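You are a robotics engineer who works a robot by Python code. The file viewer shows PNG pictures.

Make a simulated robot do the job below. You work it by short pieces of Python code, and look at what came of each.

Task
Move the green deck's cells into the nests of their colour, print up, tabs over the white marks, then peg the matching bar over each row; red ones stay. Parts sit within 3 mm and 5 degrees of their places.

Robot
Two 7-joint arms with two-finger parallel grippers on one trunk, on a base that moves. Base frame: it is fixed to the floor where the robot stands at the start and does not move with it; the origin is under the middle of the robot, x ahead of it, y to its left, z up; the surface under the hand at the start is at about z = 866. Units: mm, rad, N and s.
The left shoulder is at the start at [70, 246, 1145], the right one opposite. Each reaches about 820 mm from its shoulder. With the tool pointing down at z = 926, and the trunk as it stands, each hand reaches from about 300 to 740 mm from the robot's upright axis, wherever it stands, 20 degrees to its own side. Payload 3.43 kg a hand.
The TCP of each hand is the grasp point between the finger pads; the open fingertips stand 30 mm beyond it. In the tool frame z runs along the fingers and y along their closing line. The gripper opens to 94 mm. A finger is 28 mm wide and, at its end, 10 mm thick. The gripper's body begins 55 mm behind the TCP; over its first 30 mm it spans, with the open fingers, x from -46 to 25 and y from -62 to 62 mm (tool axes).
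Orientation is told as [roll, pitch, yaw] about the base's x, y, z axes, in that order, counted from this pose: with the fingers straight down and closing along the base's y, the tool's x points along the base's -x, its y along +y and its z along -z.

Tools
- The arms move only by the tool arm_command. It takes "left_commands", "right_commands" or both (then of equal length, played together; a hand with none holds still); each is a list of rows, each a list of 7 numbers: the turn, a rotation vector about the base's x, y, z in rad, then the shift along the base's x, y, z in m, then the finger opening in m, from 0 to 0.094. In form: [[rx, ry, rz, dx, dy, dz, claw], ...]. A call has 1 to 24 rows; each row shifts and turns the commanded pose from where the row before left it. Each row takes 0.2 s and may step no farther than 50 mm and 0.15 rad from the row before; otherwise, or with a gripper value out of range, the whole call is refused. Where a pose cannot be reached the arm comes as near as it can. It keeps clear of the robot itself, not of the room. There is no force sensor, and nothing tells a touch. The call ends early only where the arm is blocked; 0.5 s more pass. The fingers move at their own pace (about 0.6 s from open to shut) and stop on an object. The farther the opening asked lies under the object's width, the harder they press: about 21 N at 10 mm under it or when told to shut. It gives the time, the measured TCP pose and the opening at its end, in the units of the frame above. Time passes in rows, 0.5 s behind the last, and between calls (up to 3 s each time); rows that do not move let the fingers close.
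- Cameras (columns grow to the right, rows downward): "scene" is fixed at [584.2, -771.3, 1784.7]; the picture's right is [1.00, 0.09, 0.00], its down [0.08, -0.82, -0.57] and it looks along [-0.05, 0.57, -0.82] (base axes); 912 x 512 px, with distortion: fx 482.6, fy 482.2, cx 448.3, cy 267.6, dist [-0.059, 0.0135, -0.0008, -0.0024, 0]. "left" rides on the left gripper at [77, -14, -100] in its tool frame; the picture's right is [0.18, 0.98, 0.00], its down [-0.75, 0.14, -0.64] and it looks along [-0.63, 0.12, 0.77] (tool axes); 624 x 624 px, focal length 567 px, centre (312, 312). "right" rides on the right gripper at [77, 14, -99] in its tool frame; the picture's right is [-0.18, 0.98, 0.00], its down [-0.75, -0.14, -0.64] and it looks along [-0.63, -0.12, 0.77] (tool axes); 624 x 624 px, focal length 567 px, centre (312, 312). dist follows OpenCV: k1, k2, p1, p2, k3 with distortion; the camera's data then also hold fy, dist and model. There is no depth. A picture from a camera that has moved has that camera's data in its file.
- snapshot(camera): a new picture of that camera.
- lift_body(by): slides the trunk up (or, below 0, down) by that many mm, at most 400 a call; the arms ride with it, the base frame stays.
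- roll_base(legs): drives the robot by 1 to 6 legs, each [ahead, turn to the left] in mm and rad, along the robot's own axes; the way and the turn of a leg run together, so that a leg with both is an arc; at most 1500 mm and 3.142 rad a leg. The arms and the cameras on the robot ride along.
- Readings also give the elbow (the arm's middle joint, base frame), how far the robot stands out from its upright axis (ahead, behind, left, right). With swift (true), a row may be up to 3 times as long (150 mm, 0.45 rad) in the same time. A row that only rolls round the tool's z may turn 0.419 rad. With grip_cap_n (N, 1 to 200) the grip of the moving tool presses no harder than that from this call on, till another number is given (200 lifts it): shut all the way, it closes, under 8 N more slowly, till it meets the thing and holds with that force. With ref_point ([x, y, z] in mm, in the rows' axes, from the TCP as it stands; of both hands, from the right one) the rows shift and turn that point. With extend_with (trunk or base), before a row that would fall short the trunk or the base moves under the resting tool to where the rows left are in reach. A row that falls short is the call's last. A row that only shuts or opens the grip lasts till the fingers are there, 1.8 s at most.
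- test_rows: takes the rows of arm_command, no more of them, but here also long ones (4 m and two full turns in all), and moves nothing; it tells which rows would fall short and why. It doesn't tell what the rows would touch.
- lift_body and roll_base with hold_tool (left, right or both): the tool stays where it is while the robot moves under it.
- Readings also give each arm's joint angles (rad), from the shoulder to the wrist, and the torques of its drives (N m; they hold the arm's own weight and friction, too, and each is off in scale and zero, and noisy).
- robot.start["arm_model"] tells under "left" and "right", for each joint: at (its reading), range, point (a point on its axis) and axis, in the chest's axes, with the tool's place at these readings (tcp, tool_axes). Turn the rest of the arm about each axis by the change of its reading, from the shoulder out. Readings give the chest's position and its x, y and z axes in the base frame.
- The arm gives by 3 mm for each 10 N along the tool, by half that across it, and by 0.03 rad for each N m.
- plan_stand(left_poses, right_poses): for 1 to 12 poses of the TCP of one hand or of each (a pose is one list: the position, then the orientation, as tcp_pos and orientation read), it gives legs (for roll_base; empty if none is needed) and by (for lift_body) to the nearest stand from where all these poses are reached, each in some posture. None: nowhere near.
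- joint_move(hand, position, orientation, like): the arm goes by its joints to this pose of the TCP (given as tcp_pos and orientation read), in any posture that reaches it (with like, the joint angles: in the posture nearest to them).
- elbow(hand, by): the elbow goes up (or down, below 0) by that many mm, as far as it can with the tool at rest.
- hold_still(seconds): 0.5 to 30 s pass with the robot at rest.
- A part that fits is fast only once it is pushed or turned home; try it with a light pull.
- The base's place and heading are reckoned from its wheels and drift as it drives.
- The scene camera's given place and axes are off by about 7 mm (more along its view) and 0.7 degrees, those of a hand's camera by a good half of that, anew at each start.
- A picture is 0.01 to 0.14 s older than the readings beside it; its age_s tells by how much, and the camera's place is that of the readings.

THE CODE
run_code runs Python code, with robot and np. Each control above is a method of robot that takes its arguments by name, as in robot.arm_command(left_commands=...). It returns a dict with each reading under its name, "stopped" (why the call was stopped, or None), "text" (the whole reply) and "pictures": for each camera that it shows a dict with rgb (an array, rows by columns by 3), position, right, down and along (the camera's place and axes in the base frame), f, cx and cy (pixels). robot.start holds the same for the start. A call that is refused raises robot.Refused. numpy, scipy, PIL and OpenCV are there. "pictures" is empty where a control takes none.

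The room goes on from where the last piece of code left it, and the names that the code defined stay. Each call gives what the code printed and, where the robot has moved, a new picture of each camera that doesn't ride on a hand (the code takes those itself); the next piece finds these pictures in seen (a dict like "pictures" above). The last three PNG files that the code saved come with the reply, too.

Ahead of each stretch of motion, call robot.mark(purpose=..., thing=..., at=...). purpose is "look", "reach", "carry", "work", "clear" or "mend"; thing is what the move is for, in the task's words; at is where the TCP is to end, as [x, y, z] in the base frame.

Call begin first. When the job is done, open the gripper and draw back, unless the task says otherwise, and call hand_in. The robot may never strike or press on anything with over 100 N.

Request:
begin()

```text
The code runs in /workdir/runs/start0.
clock: 0.0
left_tcp_pos: [406.1, 204.5, 1144.7]
left_orientation: [0.0, 0.0, 0.001]
left_gripper_width: 94.1
left_joint angles: [2.712, 0.848, 0.857, 2.005, 1.682, 1.866, -2.857]
left_joint torques: [9.57, -3.54, 6.25, -4.35, 0.1, -0.03, 0.03]
left_elbow: [173.7, 449.5, 1328.0]
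right_tcp_pos: [335.7, -125.4, 1207.0]
right_orientation: [-0.001, -0.001, -0.001]
right_gripper_width: 94.1
right_joint angles: [2.663, 0.747, 1.216, 2.014, 1.759, 2.037, -2.663]
right_joint torques: [8.27, -3.47, 6.05, -6.52, 0.02, 0.05, -0.13]
right_elbow: [187.6, -420.6, 1346.9]
trunk travel left (down, up): [-725.0, 115.0]
robot x, y, heading: [3.1, 0.3, -0.002]
stands out: [460.0, 272.0, 527.0, 494.0]
chest position: [0.9, 0.8, 1144.4]
chest axes: [[1.0, 0.0, -0.0001], [0.0, 1.0, 0.0], [0.0001, 0.0, 1.0]]
at 0 s; pictures: scene
```

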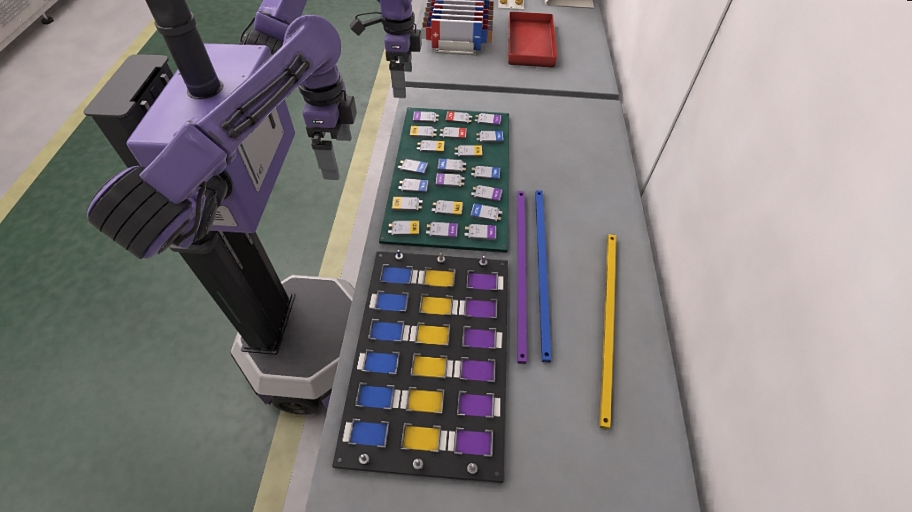

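```python
from PIL import Image
import cv2
s=robot.start
print(s.keys())
print(s['arm_model'])
p=s['pictures']['scene']
print({k:v for k,v in p.items() if k!='rgb'})
im=Image.fromarray(p['rgb'])
im.crop((360,90,560,270)).resize((1400,1260),Image.LANCZOS).save('a.png')
im.crop((320,230,640,500)).resize((1280,1080),Image.LANCZOS).save('b.png')
l=robot.snapshot(camera='left'); r=robot.snapshot(camera='right')
print(l.keys())
print(l['text'])
Image.fromarray(np.hstack([l['pictures']['left']['rgb'],r['pictures']['right']['rgb']])).save('c.png')
```

```text
dict_keys(['stopped', 'text', 'clock', 'left_tcp_pos', 'left_orientation', 'left_gripper_width', 'left_joint angles', 'left_joint torques', 'left_elbow', 'right_tcp_pos', 'right_orientation', 'right_gripper_width', 'right_joint angles', 'right_joint torques', 'right_elbow', 'trunk travel left (down, up)', 'robot x, y, heading', 'stands out', 'chest position', 'chest axes', 'pictures', 'arm_model'])
{'left': {'at': [2.71189, 0.84806, 0.85783, 2.00486, 1.68267, 1.86558, -2.85658], 'range': [[-1.15192, 2.96706], [-0.40143, 2.56563], [-2.56563, 2.56563], [0.03491, 2.51327], [-2.86234, 2.86234], [-2.86234, 2.86234], [-3.00197, 3.00197]], 'point': [[69.9, 177.0, 0.1], [69.9, 246.2, 0.1], [93.8, 311.4, 52.3], [174.3, 448.6, 181.4], [260.3, 380.1, 197.2], [405.5, 205.2, 189.9], [405.5, 205.2, 134.9]], 'axis': [[0.0, -1.0, 0.0], [-0.9092, 0.0, 0.4165], [-0.2755, -0.75, -0.6014], [0.4834, 0.4327, -0.761], [-0.638, 0.7694, 0.0322], [0.2434, 0.8311, 0.5001], [0.0, 0.0001, 1.0]], 'slides': [False, False, False, False, False, False, False], 'tcp': [405.5, 205.2, -0.1], 'tool_axes': [[-1.0, -0.0001, 0.0], [-0.0001, 1.0, -0.0001], [0.0, -0.0001, -1.0]]}, 'right': {'at': [2.6632, 0.74787, 1.21649, 2.01463, 1.76016, 2.03732, -2.6632], 'range':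 [[-1.15192, 2.96706], [-0.40143, 2.56563], [-2.56563, 2.56563], [0.03491, 2.51327], [-2.86234, 2.86234], [-2.86234, 2.86234], [-3.00197, 3.00197]], 'point': [[69.9, -177.1, 0.1], [69.9, -246.3, 0.1], [99.2, -305.4, 56.6], [185.4, -422.8, 200.6], [244.8, -334.6, 232.6], [335.4, -126.9, 252.5], [335.4, -126.9, 197.5]], 'axis': [[0.0, -1.0, 0.0], [0.8877, 0.0, -0.4603], [0.3375, -0.6801, 0.6508], [-0.724, 0.2543, 0.6412], [0.3984, 0.913, 0.0877], [-0.3976, 0.7694, -0.5], [0.0005, 0.0005, -1.0]], 'slides': [False, False, False, False, False, False, False], 'tcp': [335.5, -126.8, 62.5], 'tool_axes': [[-1.0, 0.0009, -0.0005], [0.0009, 1.0, 0.0005], [0.0005, 0.0005, -1.0]]}}
{'position': array([ 584.2, -771.3, 1784.7]), 'right': array([0.9956, 0.0939, 0.    ]), 'down': array([ 0.0769, -0.8154, -0.5738]), 'along': array([-0.0539,  0.5712, -0.819 ]), 'f': 482.6, 'cx': 448.3, 'cy': 267.6, 'fy': 482.2, 'dist': array([-0.059 ,  0.0135, -0.0008, -0.0024,  0.    ]), 'model': 'radial', 'age_s': 0.038}
dict_keys(['stopped', 'text', 'taken', 'pictures'])
taken
at 0 s; pictures: a.png, b.png, c.png
```

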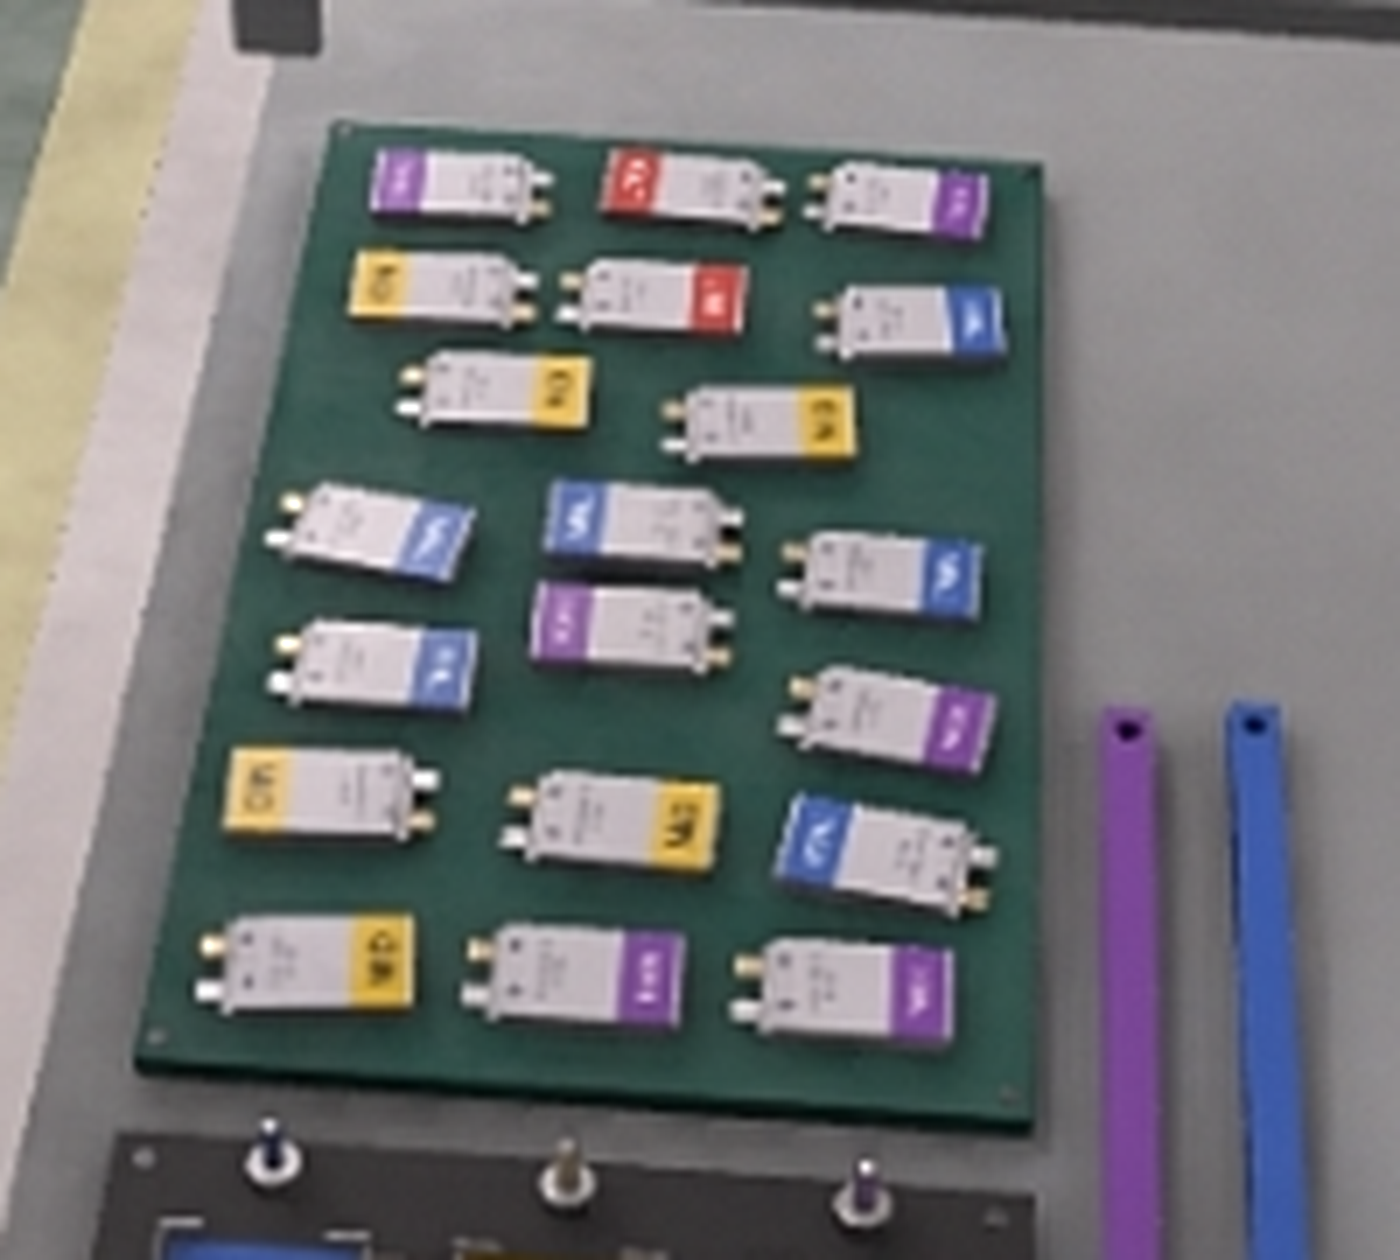

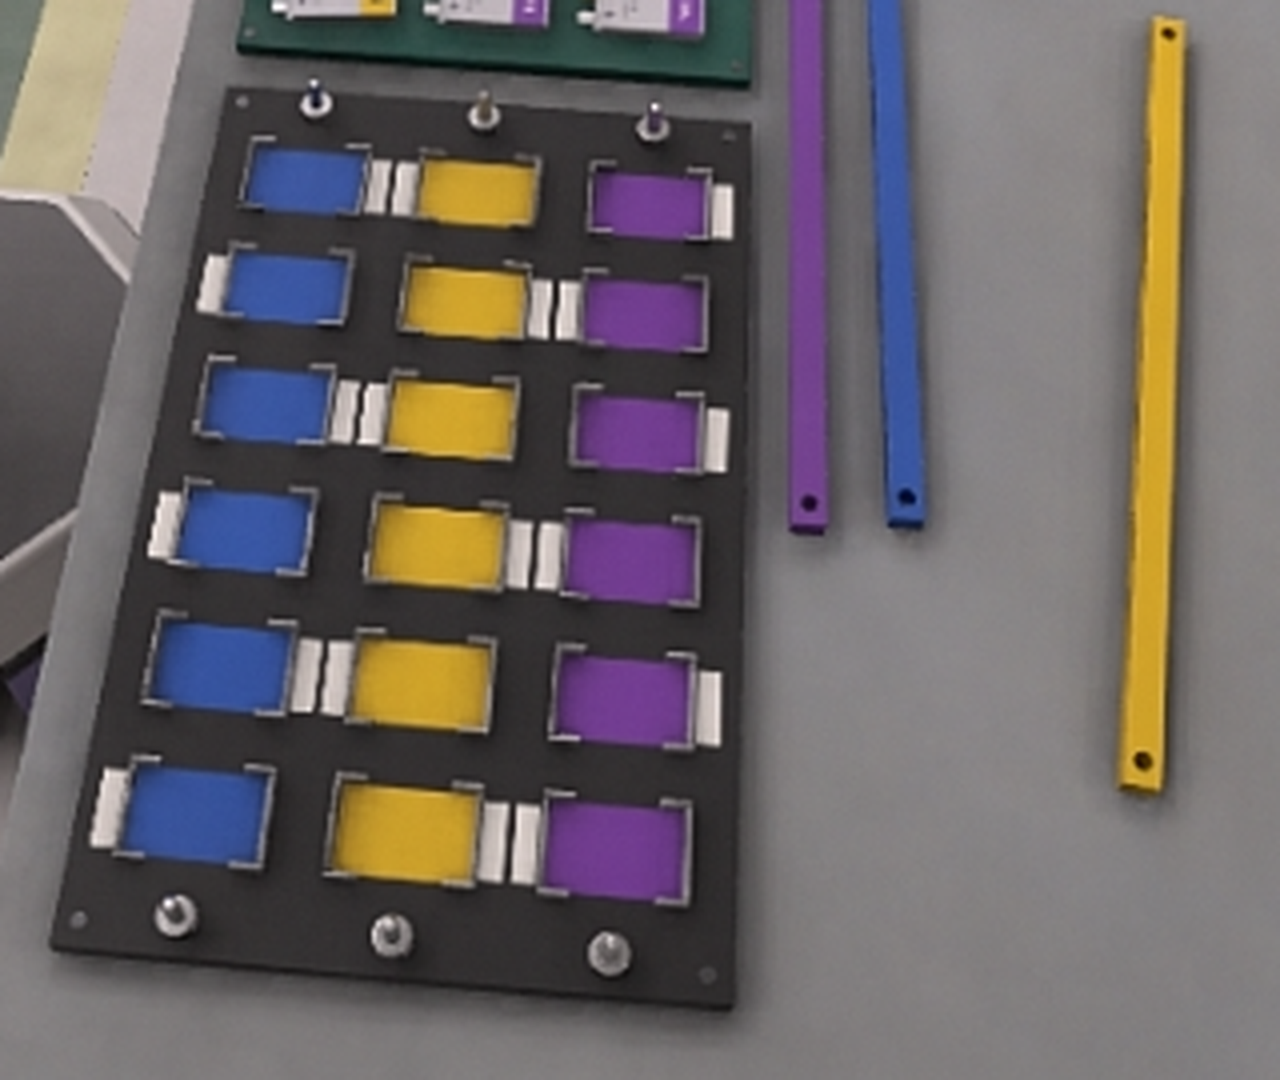

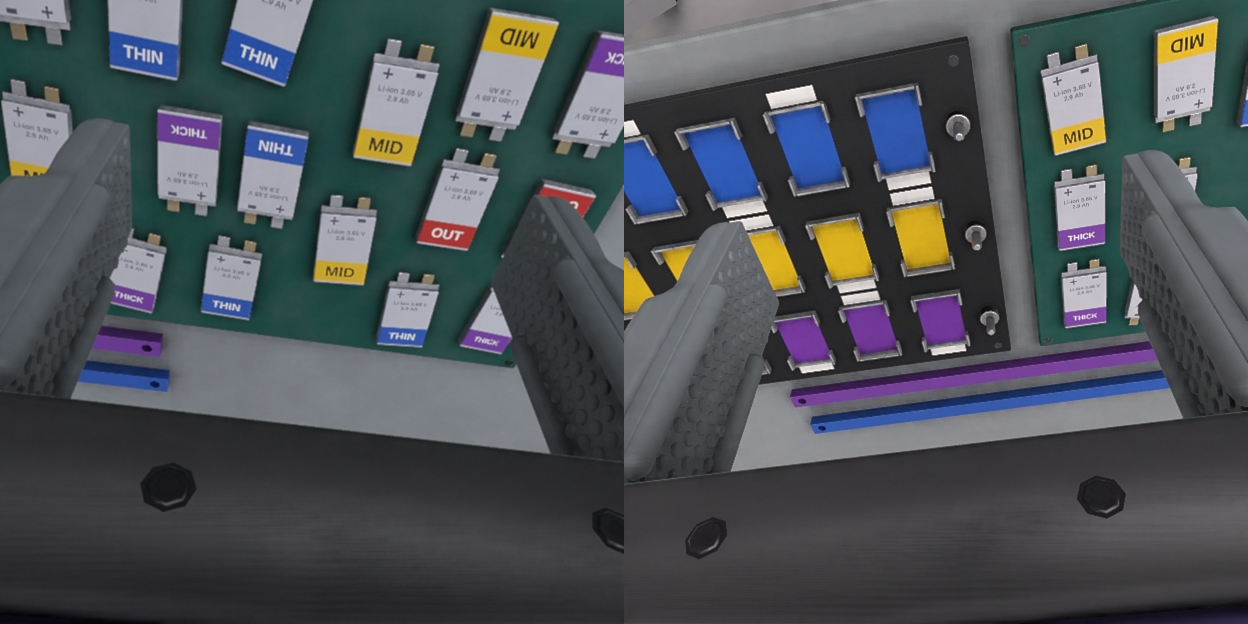

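```python
import pickle
from scipy.spatial.transform import Rotation as Rot
S0=p; L0=l['pictures']['left']; R0=r['pictures']['right']
for q in (L0,R0): print({k:v for k,v in q.items() if k!='rgb'})
def camR(c):
    M=np.array([c['right'],c['down'],c['along']],float)
    U,_,Vt=np.linalg.svd(M); return U@Vt
def proj(c,P):
    P=np.asarray(P,float); sh=P.shape[:-1]; P=P.reshape(-1,3)
    Q=(P-c['position'])@camR(c).T
    x=Q[:,0]/Q[:,2]; y=Q[:,1]/Q[:,2]
    if 'dist' in c and c['dist'] is not None:
        k1,k2,p1,p2,k3=c['dist']; r2=x*x+y*y
        rad=1+k1*r2+k2*r2**2+k3*r2**3
        x,y=x*rad+2*p1*x*y+p2*(r2+2*x*x), y*rad+p1*(r2+2*y*y)+2*p2*x*y
    return np.stack([c['f']*x+c['cx'],c.get('fy',c['f'])*y+c['cy']],-1).reshape(sh+(2,))
def ray(c,uv):
    uv=np.asarray(uv,float).reshape(-1,2)
    K=np.array([[c['f'],0,c['cx']],[0,c.get('fy',c['f']),c['cy']],[0,0,1]])
    d=np.array(c['dist'],float) if 'dist' in c else np.zeros(5)
    n=cv2.undistortPoints(uv.reshape(-1,1,2),K,d).reshape(-1,2)
    return np.c_[n,np.ones(len(n))]@camR(c)
def back(c,uv,z):
    d=ray(c,uv); t=(z-c['position'][2])/d[:,2]
    return c['position']+d*t[:,None]
def top(c,x0,x1,y0,y1,z,res=2):
    # picture: columns = +x, rows = -y
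    xs=x0+(np.arange(int((x1-x0)*res))+.5)/res; ys=y1-(np.arange(int((y1-y0)*res))+.5)/res
    X,Y=np.meshgrid(xs,ys); uv=proj(c,np.stack([X,Y,np.full_like(X,z)],-1)).astype(np.float32)
    return cv2.remap(c['rgb'],uv[...,0],uv[...,1],cv2.INTER_CUBIC)
def grid(img,x0,x1,y0,y1,res,step=50):
    img=img.copy()
    for x in range(int(np.ceil(x0/step)*step),int(x1),step):
        u=int((x-x0)*res); cv2.line(img,(u,0),(u,12),(255,255,0),1); cv2.putText(img,str(x),(u-12,25),0,.4,(255,255,0),1)
        for y in range(int(np.ceil(y0/step)*step),int(y1),step):
            v=int((y1-y)*res); cv2.drawMarker(img,(u,v),(0,255,255),0,5,1)
    for y in range(int(np.ceil(y0/step)*step),int(y1),step):
        v=int((y1-y)*res); cv2.putText(img,str(y),(2,v+4),0,.4,(255,255,0),1)
    return img
B=(350,880,-520,400)
ims=[grid(top(c,*B,875,1.3),*B,1.3) for c in (S0,L0,R0)]
Image.fromarray(np.hstack(ims)).save('a.png')
Image.fromarray(L0['rgb']).resize((1248,1248),Image.LANCZOS).save('b.png')
Image.fromarray(R0['rgb']).resize((1248,1248),Image.LANCZOS).save('c.png')
```

```text
{'position': array([ 327.4,  190.7, 1242.8]), 'right': array([-1.843e-01,  9.829e-01, -4.000e-04]), 'down': array([0.7522, 0.1412, 0.6437]), 'along': array([ 0.6327,  0.1183, -0.7653]), 'f': 567.2, 'cx': 312.0, 'cy': 312.0, 'age_s': 0.028}
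{'position': array([ 257.8, -111.2, 1306.6]), 'right': array([ 1.836e-01,  9.830e-01, -1.000e-04]), 'down': array([ 0.7544, -0.1408,  0.6412]), 'along': array([ 0.6303, -0.1179, -0.7675]), 'f': 567.2, 'cx': 312.0, 'cy': 312.0, 'age_s': 0.019}
at 0 s; pictures: b.png, c.png
```

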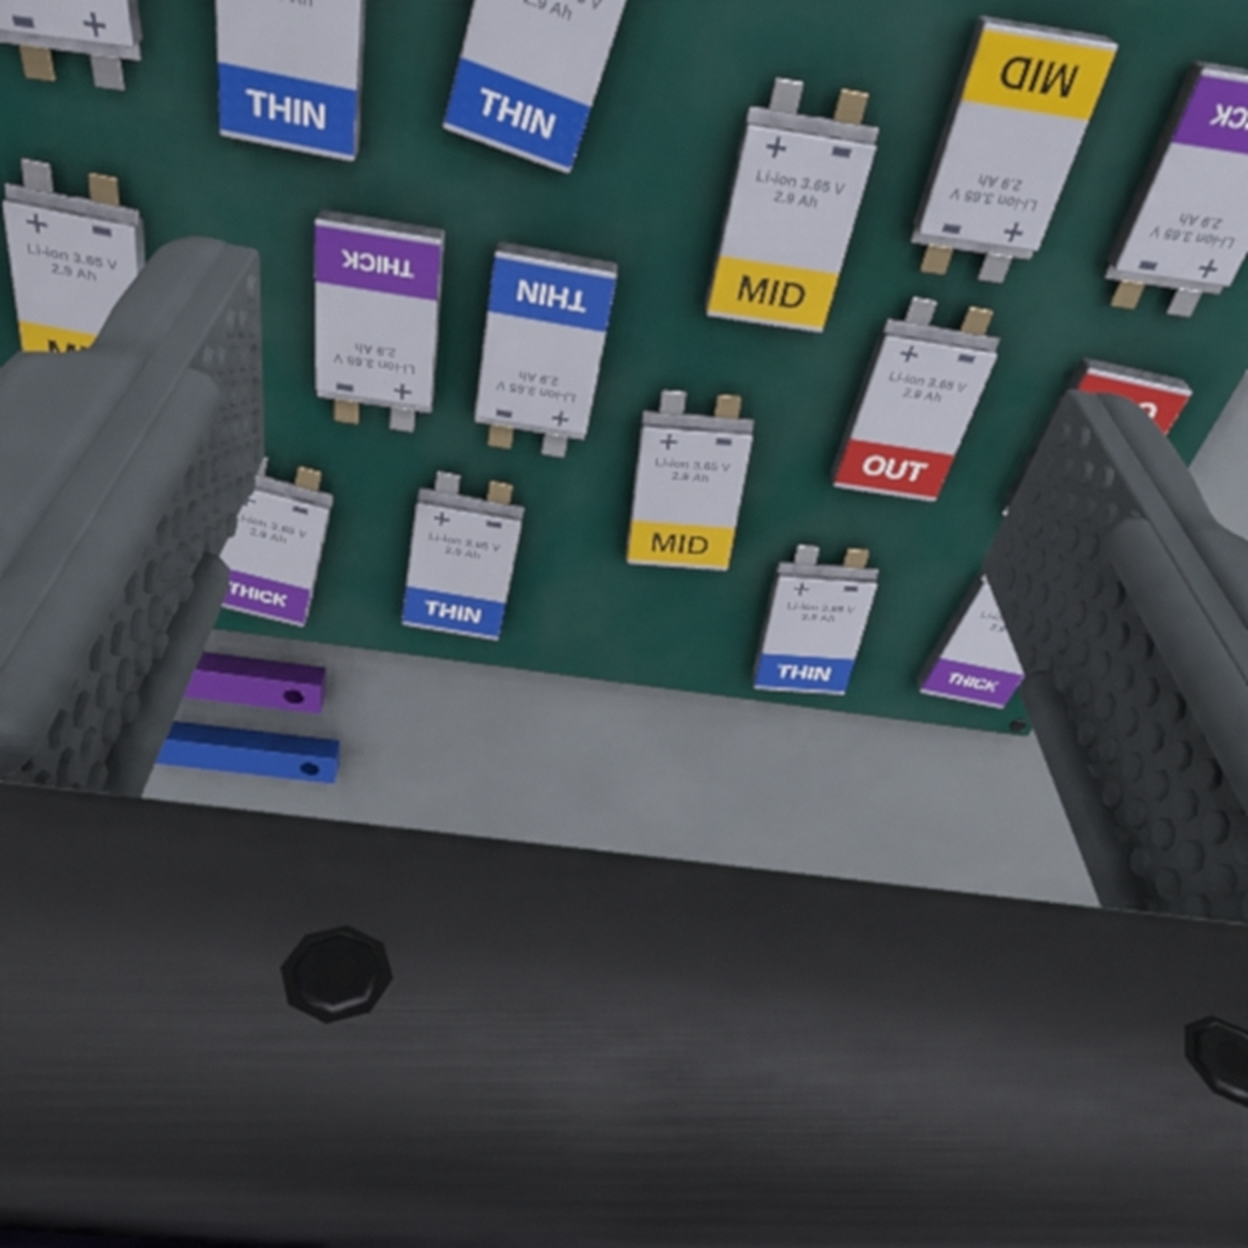

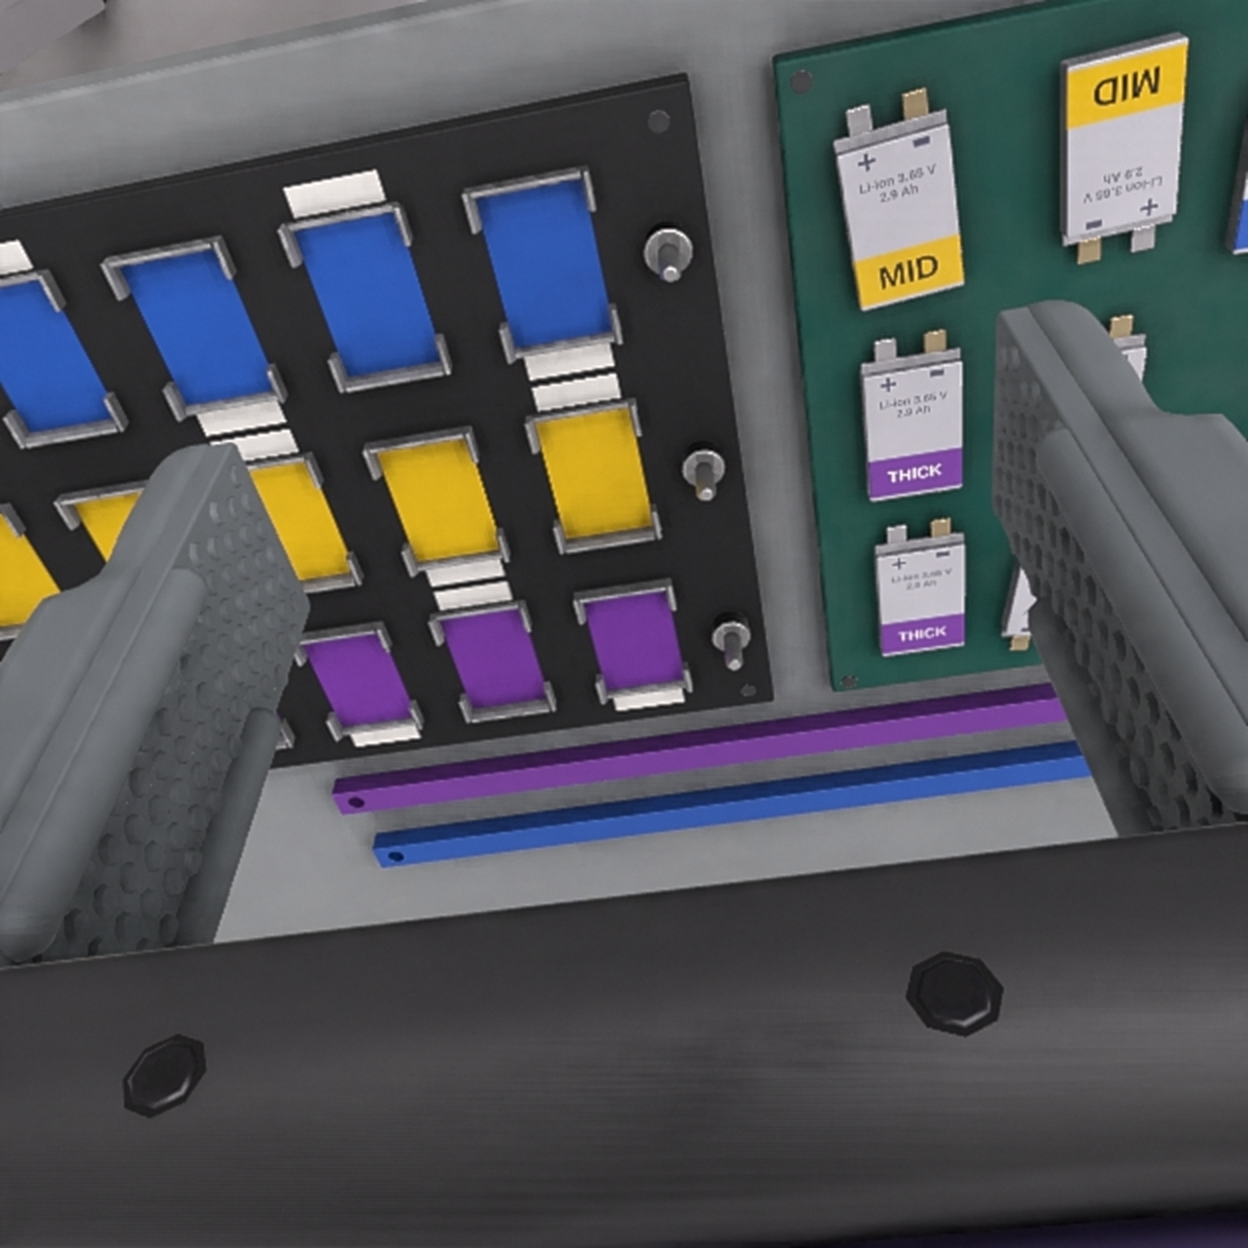

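View /workdir/runs/start0/a.png

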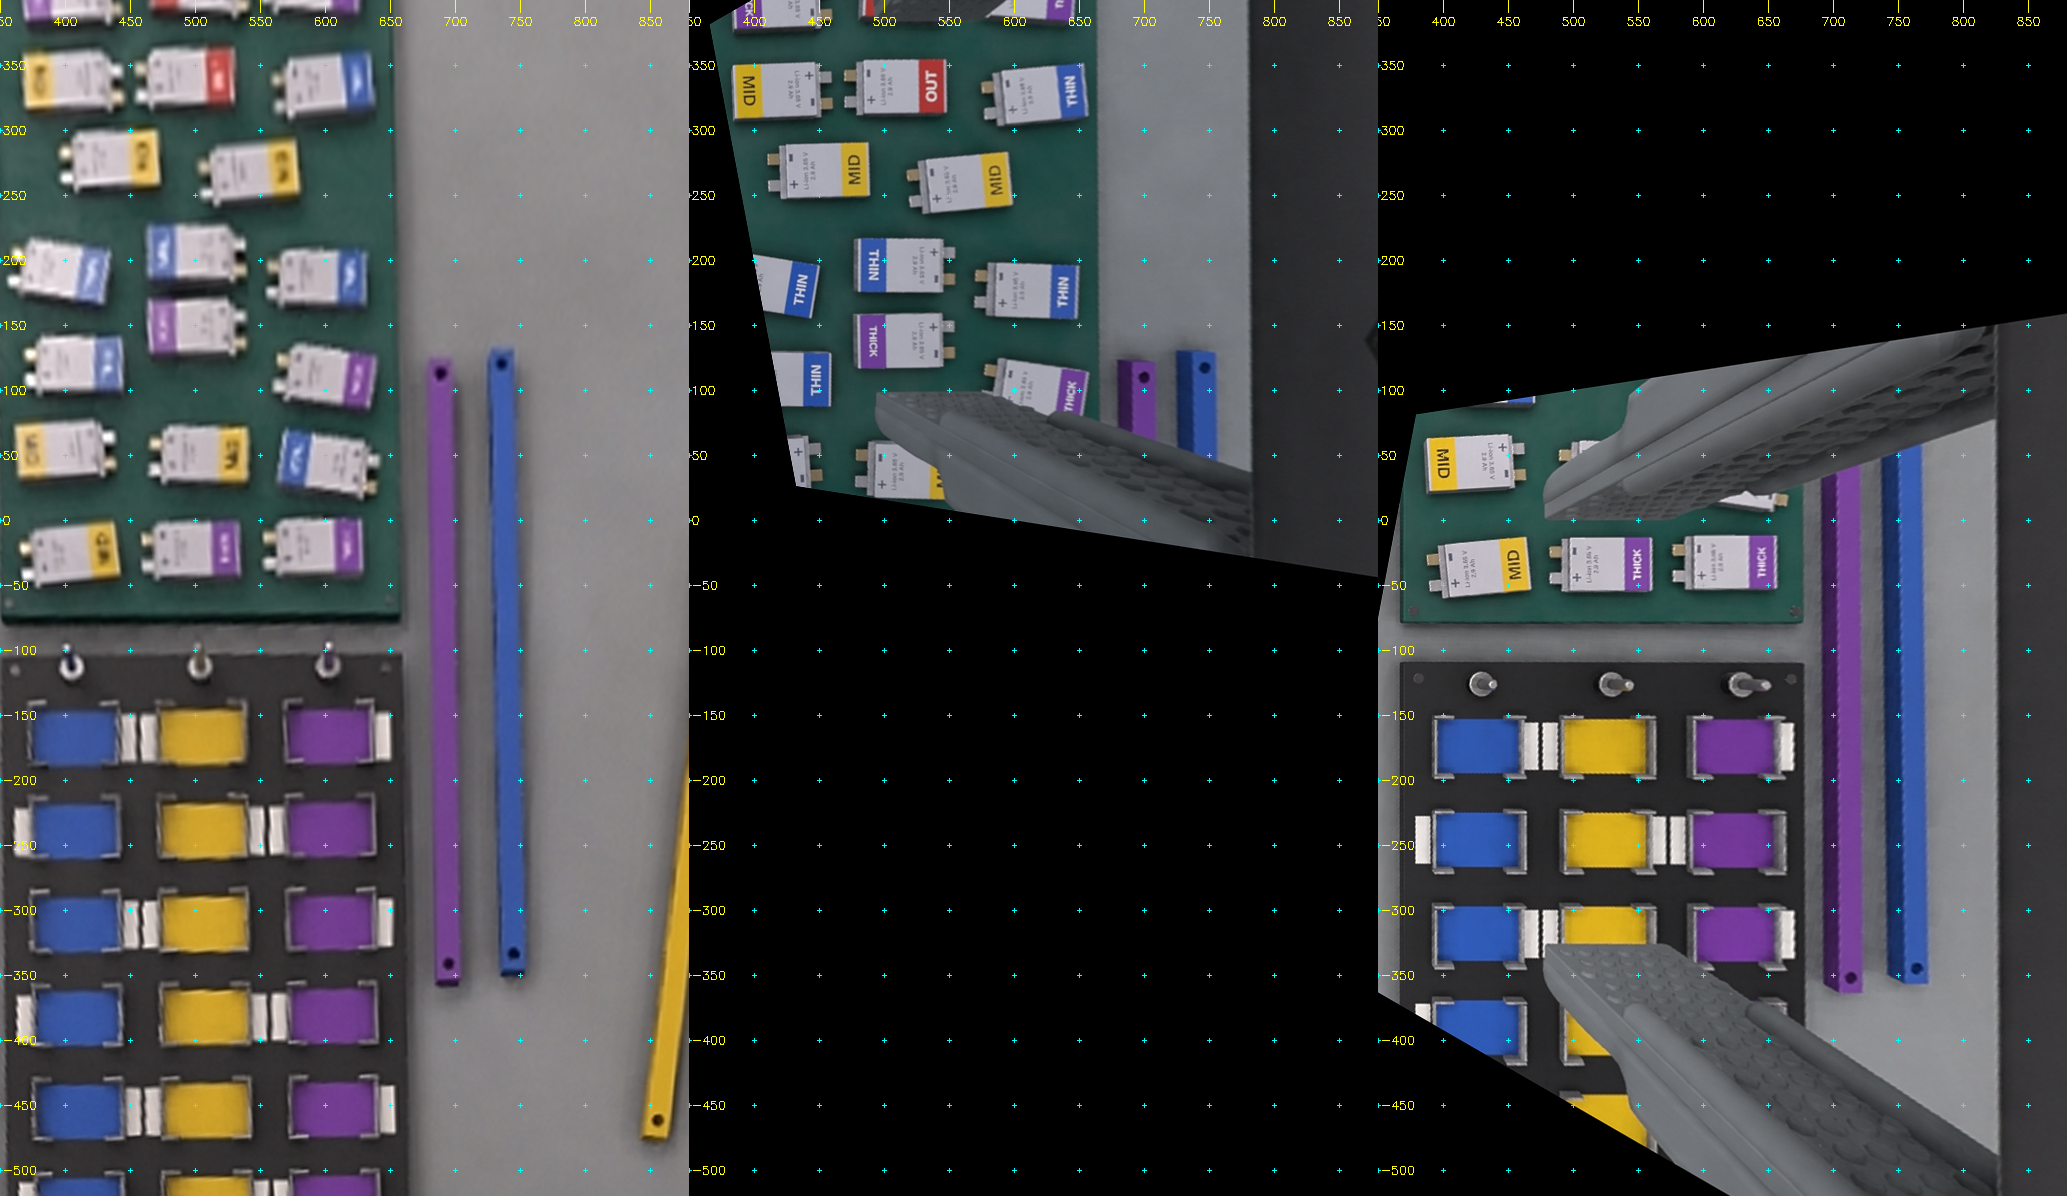

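```python
def zoom(c,u0,v0,u1,v1,k,name=None,step=10,gain=1.0):
    img=c['rgb'] if isinstance(c,dict) else c
    a=cv2.resize(img[v0:v1,u0:u1],None,fx=k,fy=k,interpolation=cv2.INTER_CUBIC)
    a=np.clip(255*(a/255.)**(1/gain),0,255).astype(np.uint8).copy()
    for u in range(int(np.ceil(u0/step)*step),u1,step):
        x=int((u-u0+.5)*k); cv2.line(a,(x,0),(x,8),(255,255,0),1); cv2.putText(a,str(u),(x-12,20),0,.35,(255,255,0),1)
    for v in range(int(np.ceil(v0/step)*step),v1,step):
        y=int((v-v0+.5)*k); cv2.line(a,(0,y),(8,y),(255,255,0),1); cv2.putText(a,str(v),(10,y+4),0,.35,(255,255,0),1)
    if name: Image.fromarray(a).save(name)
    return a
# average several frames to lower the grain
def avg(cam,n=6):
    ps=[robot.snapshot(camera=cam)['pictures'][cam] for _ in range(n)]
    c=dict(ps[-1]); c['rgb']=np.round(np.mean([q['rgb'] for q in ps],0)).astype(np.uint8)
    print(cam,'frame diff',np.abs(ps[0]['rgb'].astype(int)-ps[1]['rgb']).mean())
    return c
S0=avg('scene');L0=avg('left');R0=avg('right')
zoom(S0,60,0,460,512,3,'p1.png',20,1.4)
a=zoom(R0,60,190,200,380,5,gain=1.3); b=zoom(R0,470,130,610,320,5,gain=1.3)
Image.fromarray(np.hstack([a,b])).save('p2.png')
zoom(R0,170,20,400,370,4,'p3.png',10,1.3);
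```

```text
scene frame diff 0.8846628289473685
left frame diff 0.8032835442691212
right frame diff 8.163504341989919
at 0 s; pictures: p1.png, p2.png, p3.png
```

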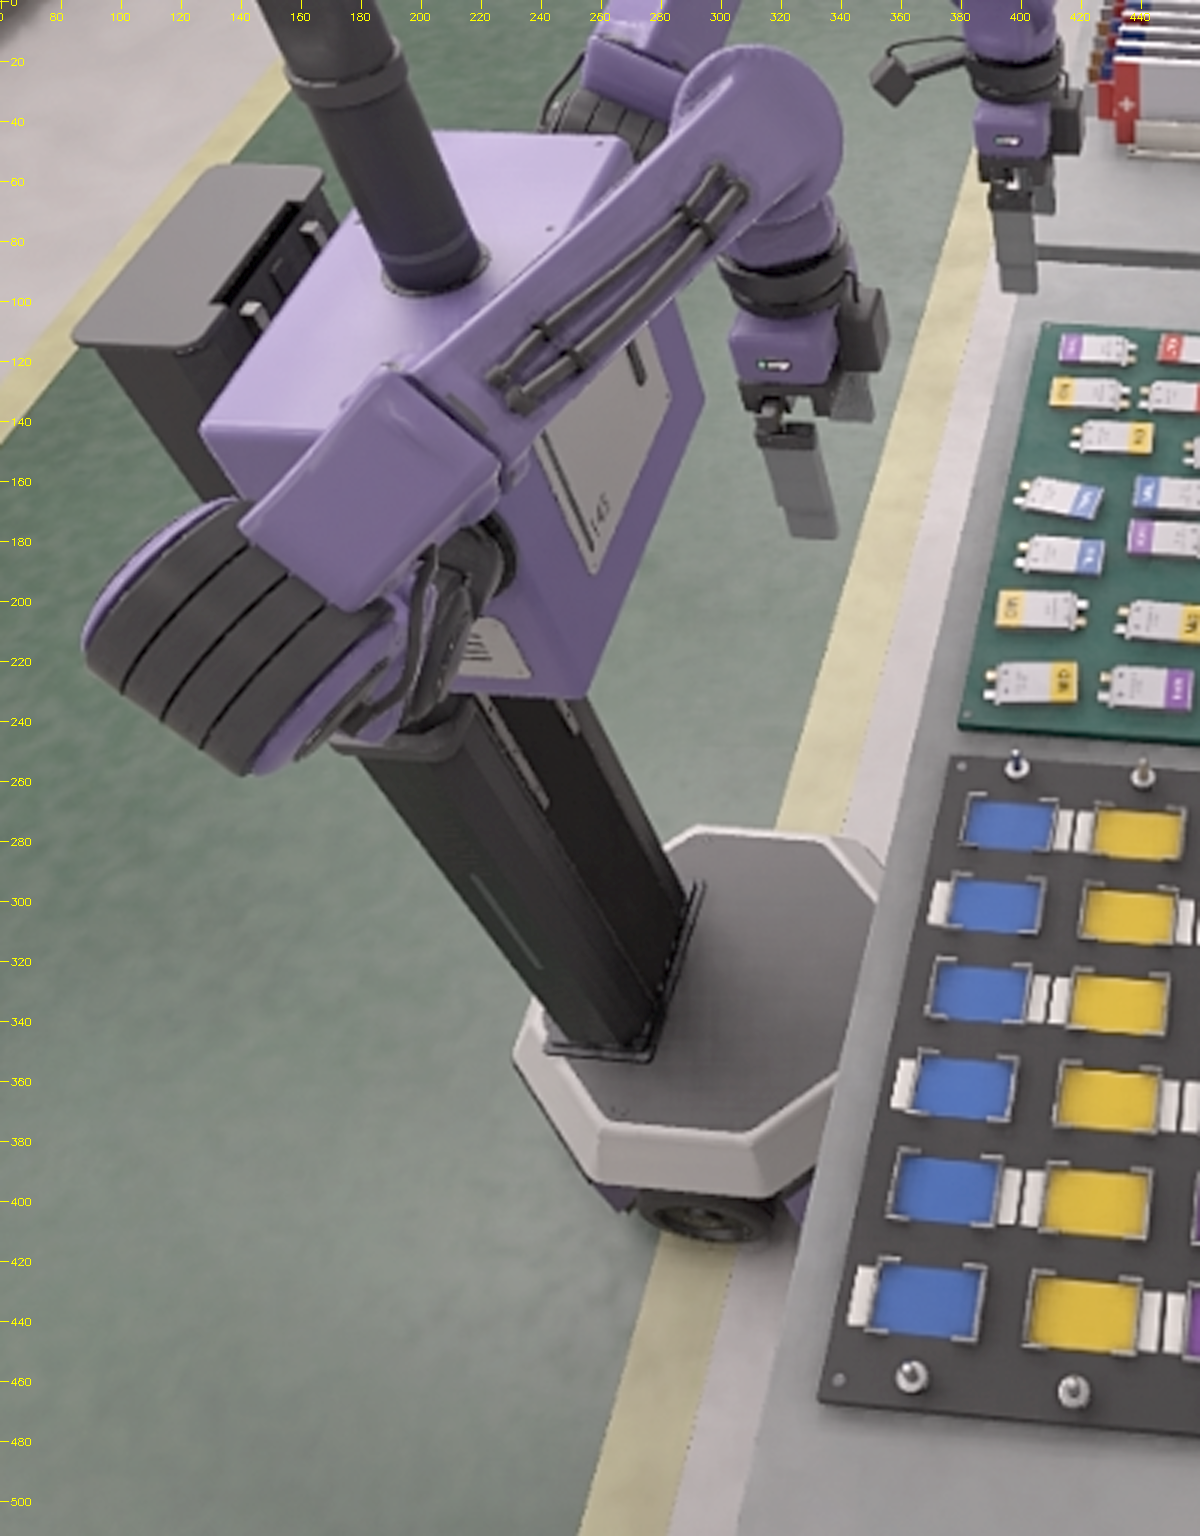

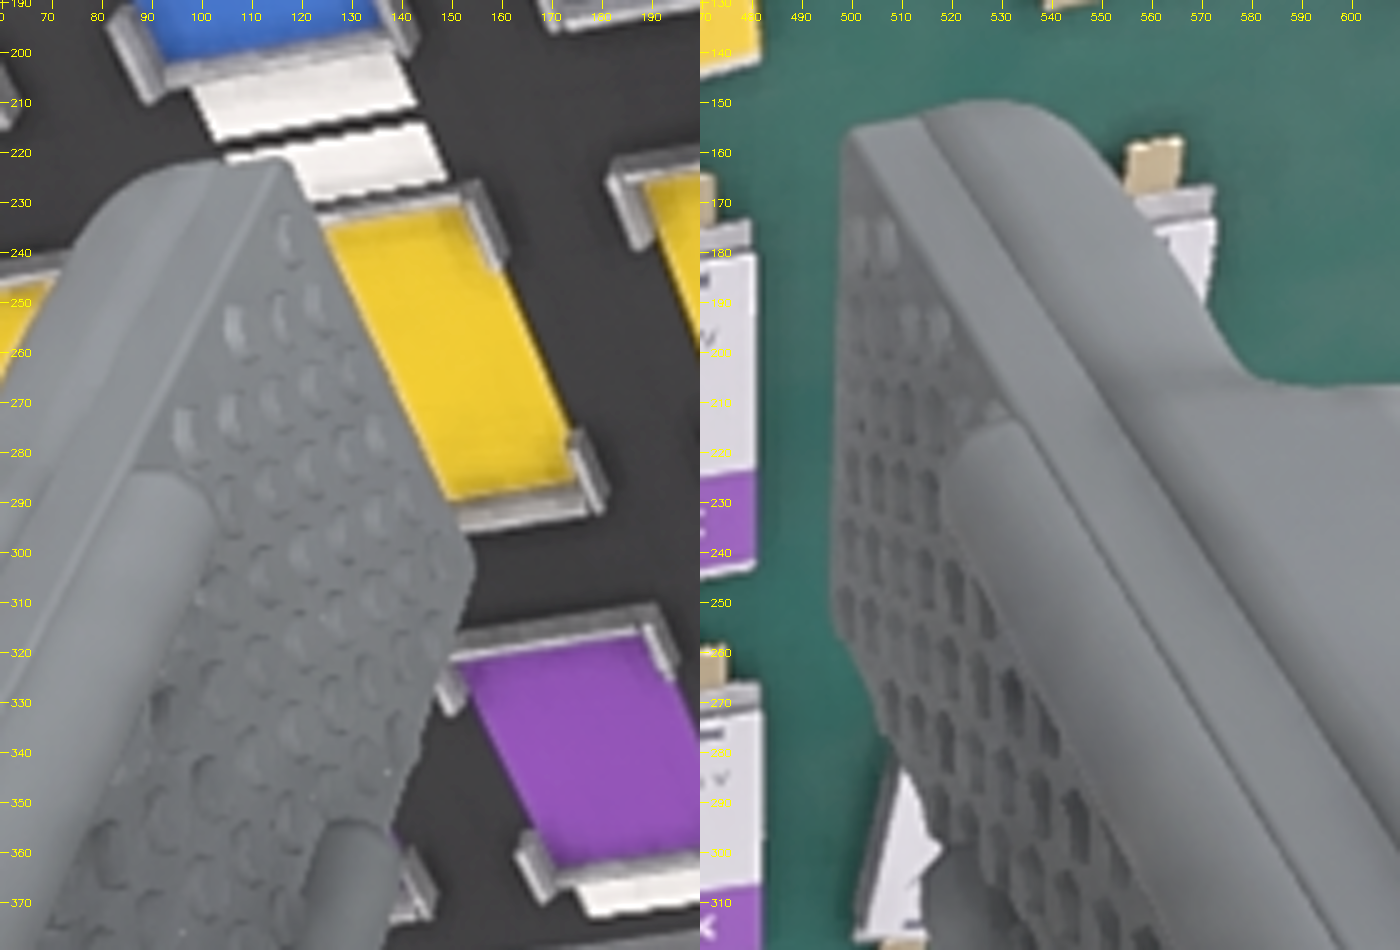

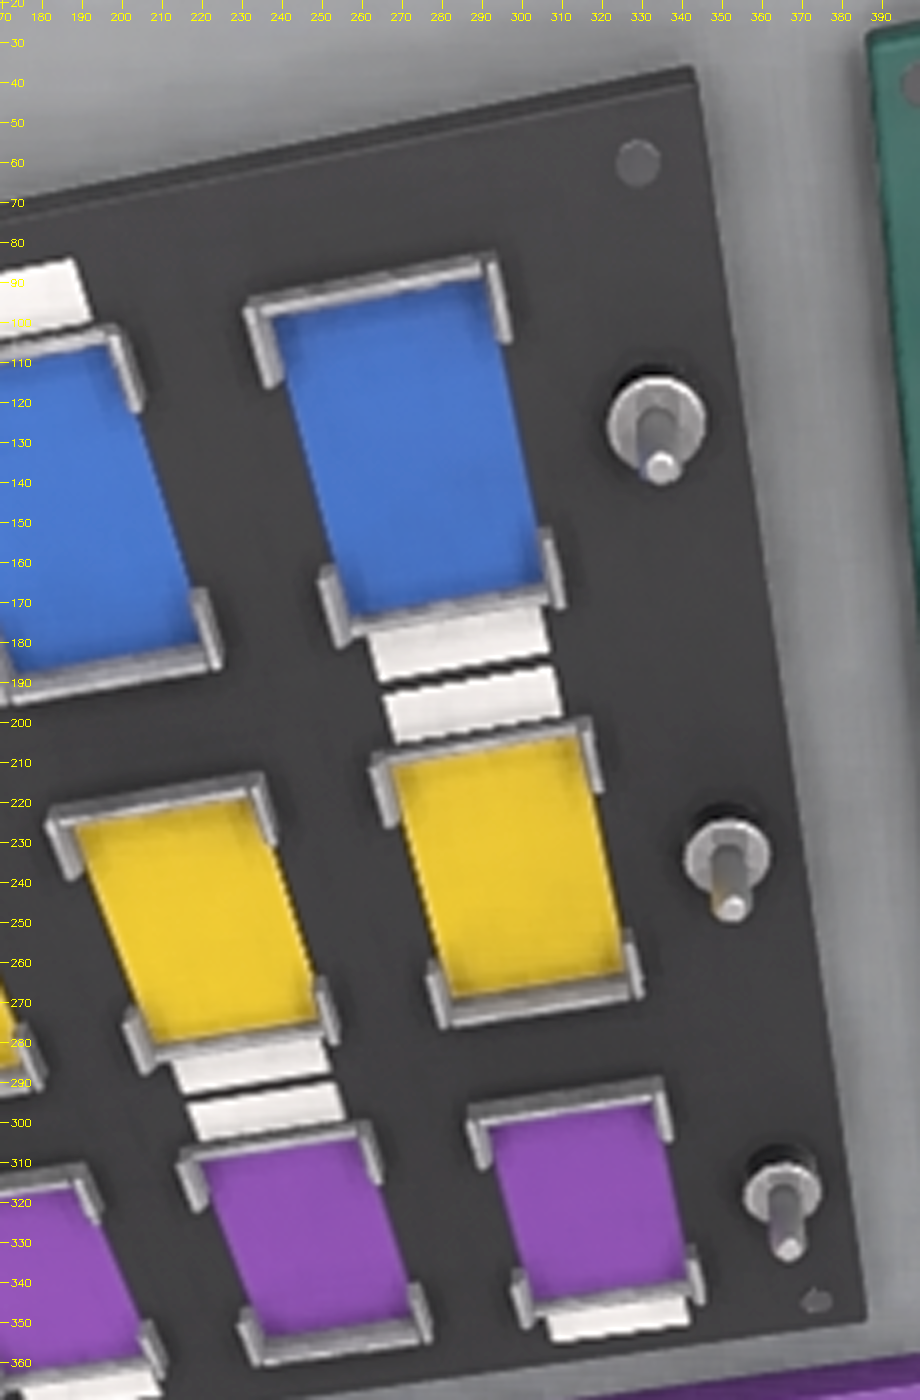

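```python
from scipy.optimize import least_squares
from scipy import ndimage as ndi
def hsv(img): return cv2.cvtColor(img,cv2.COLOR_RGB2HSV).astype(float)
def cmask(img,col):
    h=hsv(img);H,S,V=h[...,0],h[...,1],h[...,2]
    if col=='y': return (H>15)&(H<32)&(S>120)&(V>130)
    if col=='b': return (H>100)&(H<118)&(S>90)&(V>100)
    if col=='p': return (H>130)&(H<152)&(S>70)&(V>90)
    if col=='r': return ((H<6)|(H>172))&(S>110)&(V>110)
def bands(c,B,z,res=3):
    t=top(c,*B,z,res); out=[]
    for col in 'ybpr':
        m=cmask(t,col).astype(np.uint8)
        m=cv2.morphologyEx(m,cv2.MORPH_CLOSE,np.ones((4*res,4*res),np.uint8))
        cs,_=cv2.findContours(m,cv2.RETR_EXTERNAL,cv2.CHAIN_APPROX_NONE)
        for k in cs:
            k=cv2.convexHull(k); M=cv2.moments(k); A=M['m00']/res**2
            if A<300: continue
            u,v=M['m10']/M['m00'],M['m01']/M['m00']
            rr=cv2.minAreaRect(k)
            out.append((col,B[0]+(u+.5)/res,B[3]-(v+.5)/res,A,np.round(np.array(rr[1])/res,1),round(rr[2],1)))
    return out
DB=(345,675,-70,450)
bd={n:bands(c,DB,875) for n,c in (('S',S0),('L',L0),('R',R0))}
for n in bd:
    print(n)
    for b in sorted(bd[n],key=lambda b:-b[2]): print('  ',b[0],np.round(b[1:4],1),b[4],b[5])
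a=zoom(L0,60,100,200,290,5,gain=1.3); b=zoom(L0,470,170,610,360,5,gain=1.3)
Image.fromarray(np.hstack([a,b])).save('p2.png')
zoom(S0,365,180,560,290,8,'p1.png',10,1.4);
```

```text
S
   r [478.6 413.1 619.1] [39.7 17. ] 90.0
   p [615.9 411.2 746.3] [18.9 42.7] 3.8
   p [380.4 403.  602.6] [39.  16.7] 90.0
   r [518.7 341.4 666.2] [42.  17.3] 90.0
   b [625.7 339.1 847.3] [43.9 20.8] 82.9
   y [380.5 337.1 356.6] [28.8 13.2] 88.1
   y [460.8 275.6 536.4] [37.  15.7] 90.0
   y [567.8 270.3 638.2] [40.9 16.7] 84.3
   b [475.7 207.4 628.7] [16.3 42.3] 0.6
   b [620.4 187.6 774.4] [18.7 43.6] 1.6
   p [476.3 148.5 660.7] [41.8 16.8] 88.4
   p [625.8 107.  745.7] [19.  40.8] 7.6
   y [529.2  49.8 660.2] [17.  41.1] 0.9
   b [578.1  47.8 753.8] [18.4 42.5] 8.1
   p [617.5 -20.6 758.1] [42.3 18.9] 88.3
   p [523.1 -22.5 744.7] [41.3 18.9] 89.2
   y [429.3 -23.7 687.6] [41.1 18. ] 84.7
L
   r [492.9 410.5 427.9] [14.7 41.2] 4.8
   p [635.9 404.2 787.2] [19.3 41.6] 4.1
   p [397.6 388.3 406.1] [25.7 19.8] 87.6
   r [536.8 333.3 754.4] [41.  18.7] 90.0
   b [644.3 329.8 809.6] [42.2 19.5] 84.8
   y [396.6 329.5 790.2] [41.2 19.4] 87.7
   y [477.4 269.4 771. ] [41.2 19. ] 88.4
   y [586.1 261.4 754.9] [41.2 18.5] 84.5
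   b [492.4 195.7 806.3] [19.6 41.8] 0.6
   b [436.5 177.1 819.5] [19.8 41.8] 9.3
   b [638.3 175.2 798.8] [19.3 41.7] 1.8
   p [492.1 136.9 798.6] [41.1 19.7] 89.1
   b [448.1 107.6 816.8] [19.8 41.6] 0.5
   p [644.3  98.3 638.1] [19.3 33.7] 8.5
R
   y [400.6  42.8 780.2] [41.  19.3] 86.9
   p [645.5 -33.  784.7] [19.3 41. ] -0.0
   p [549.8 -34.4 782.1] [19.3 41. ] 0.0
   y [455.  -34.6 774.4] [41.2 19. ] 84.6
at 0 s; pictures: p2.png, p1.png
```

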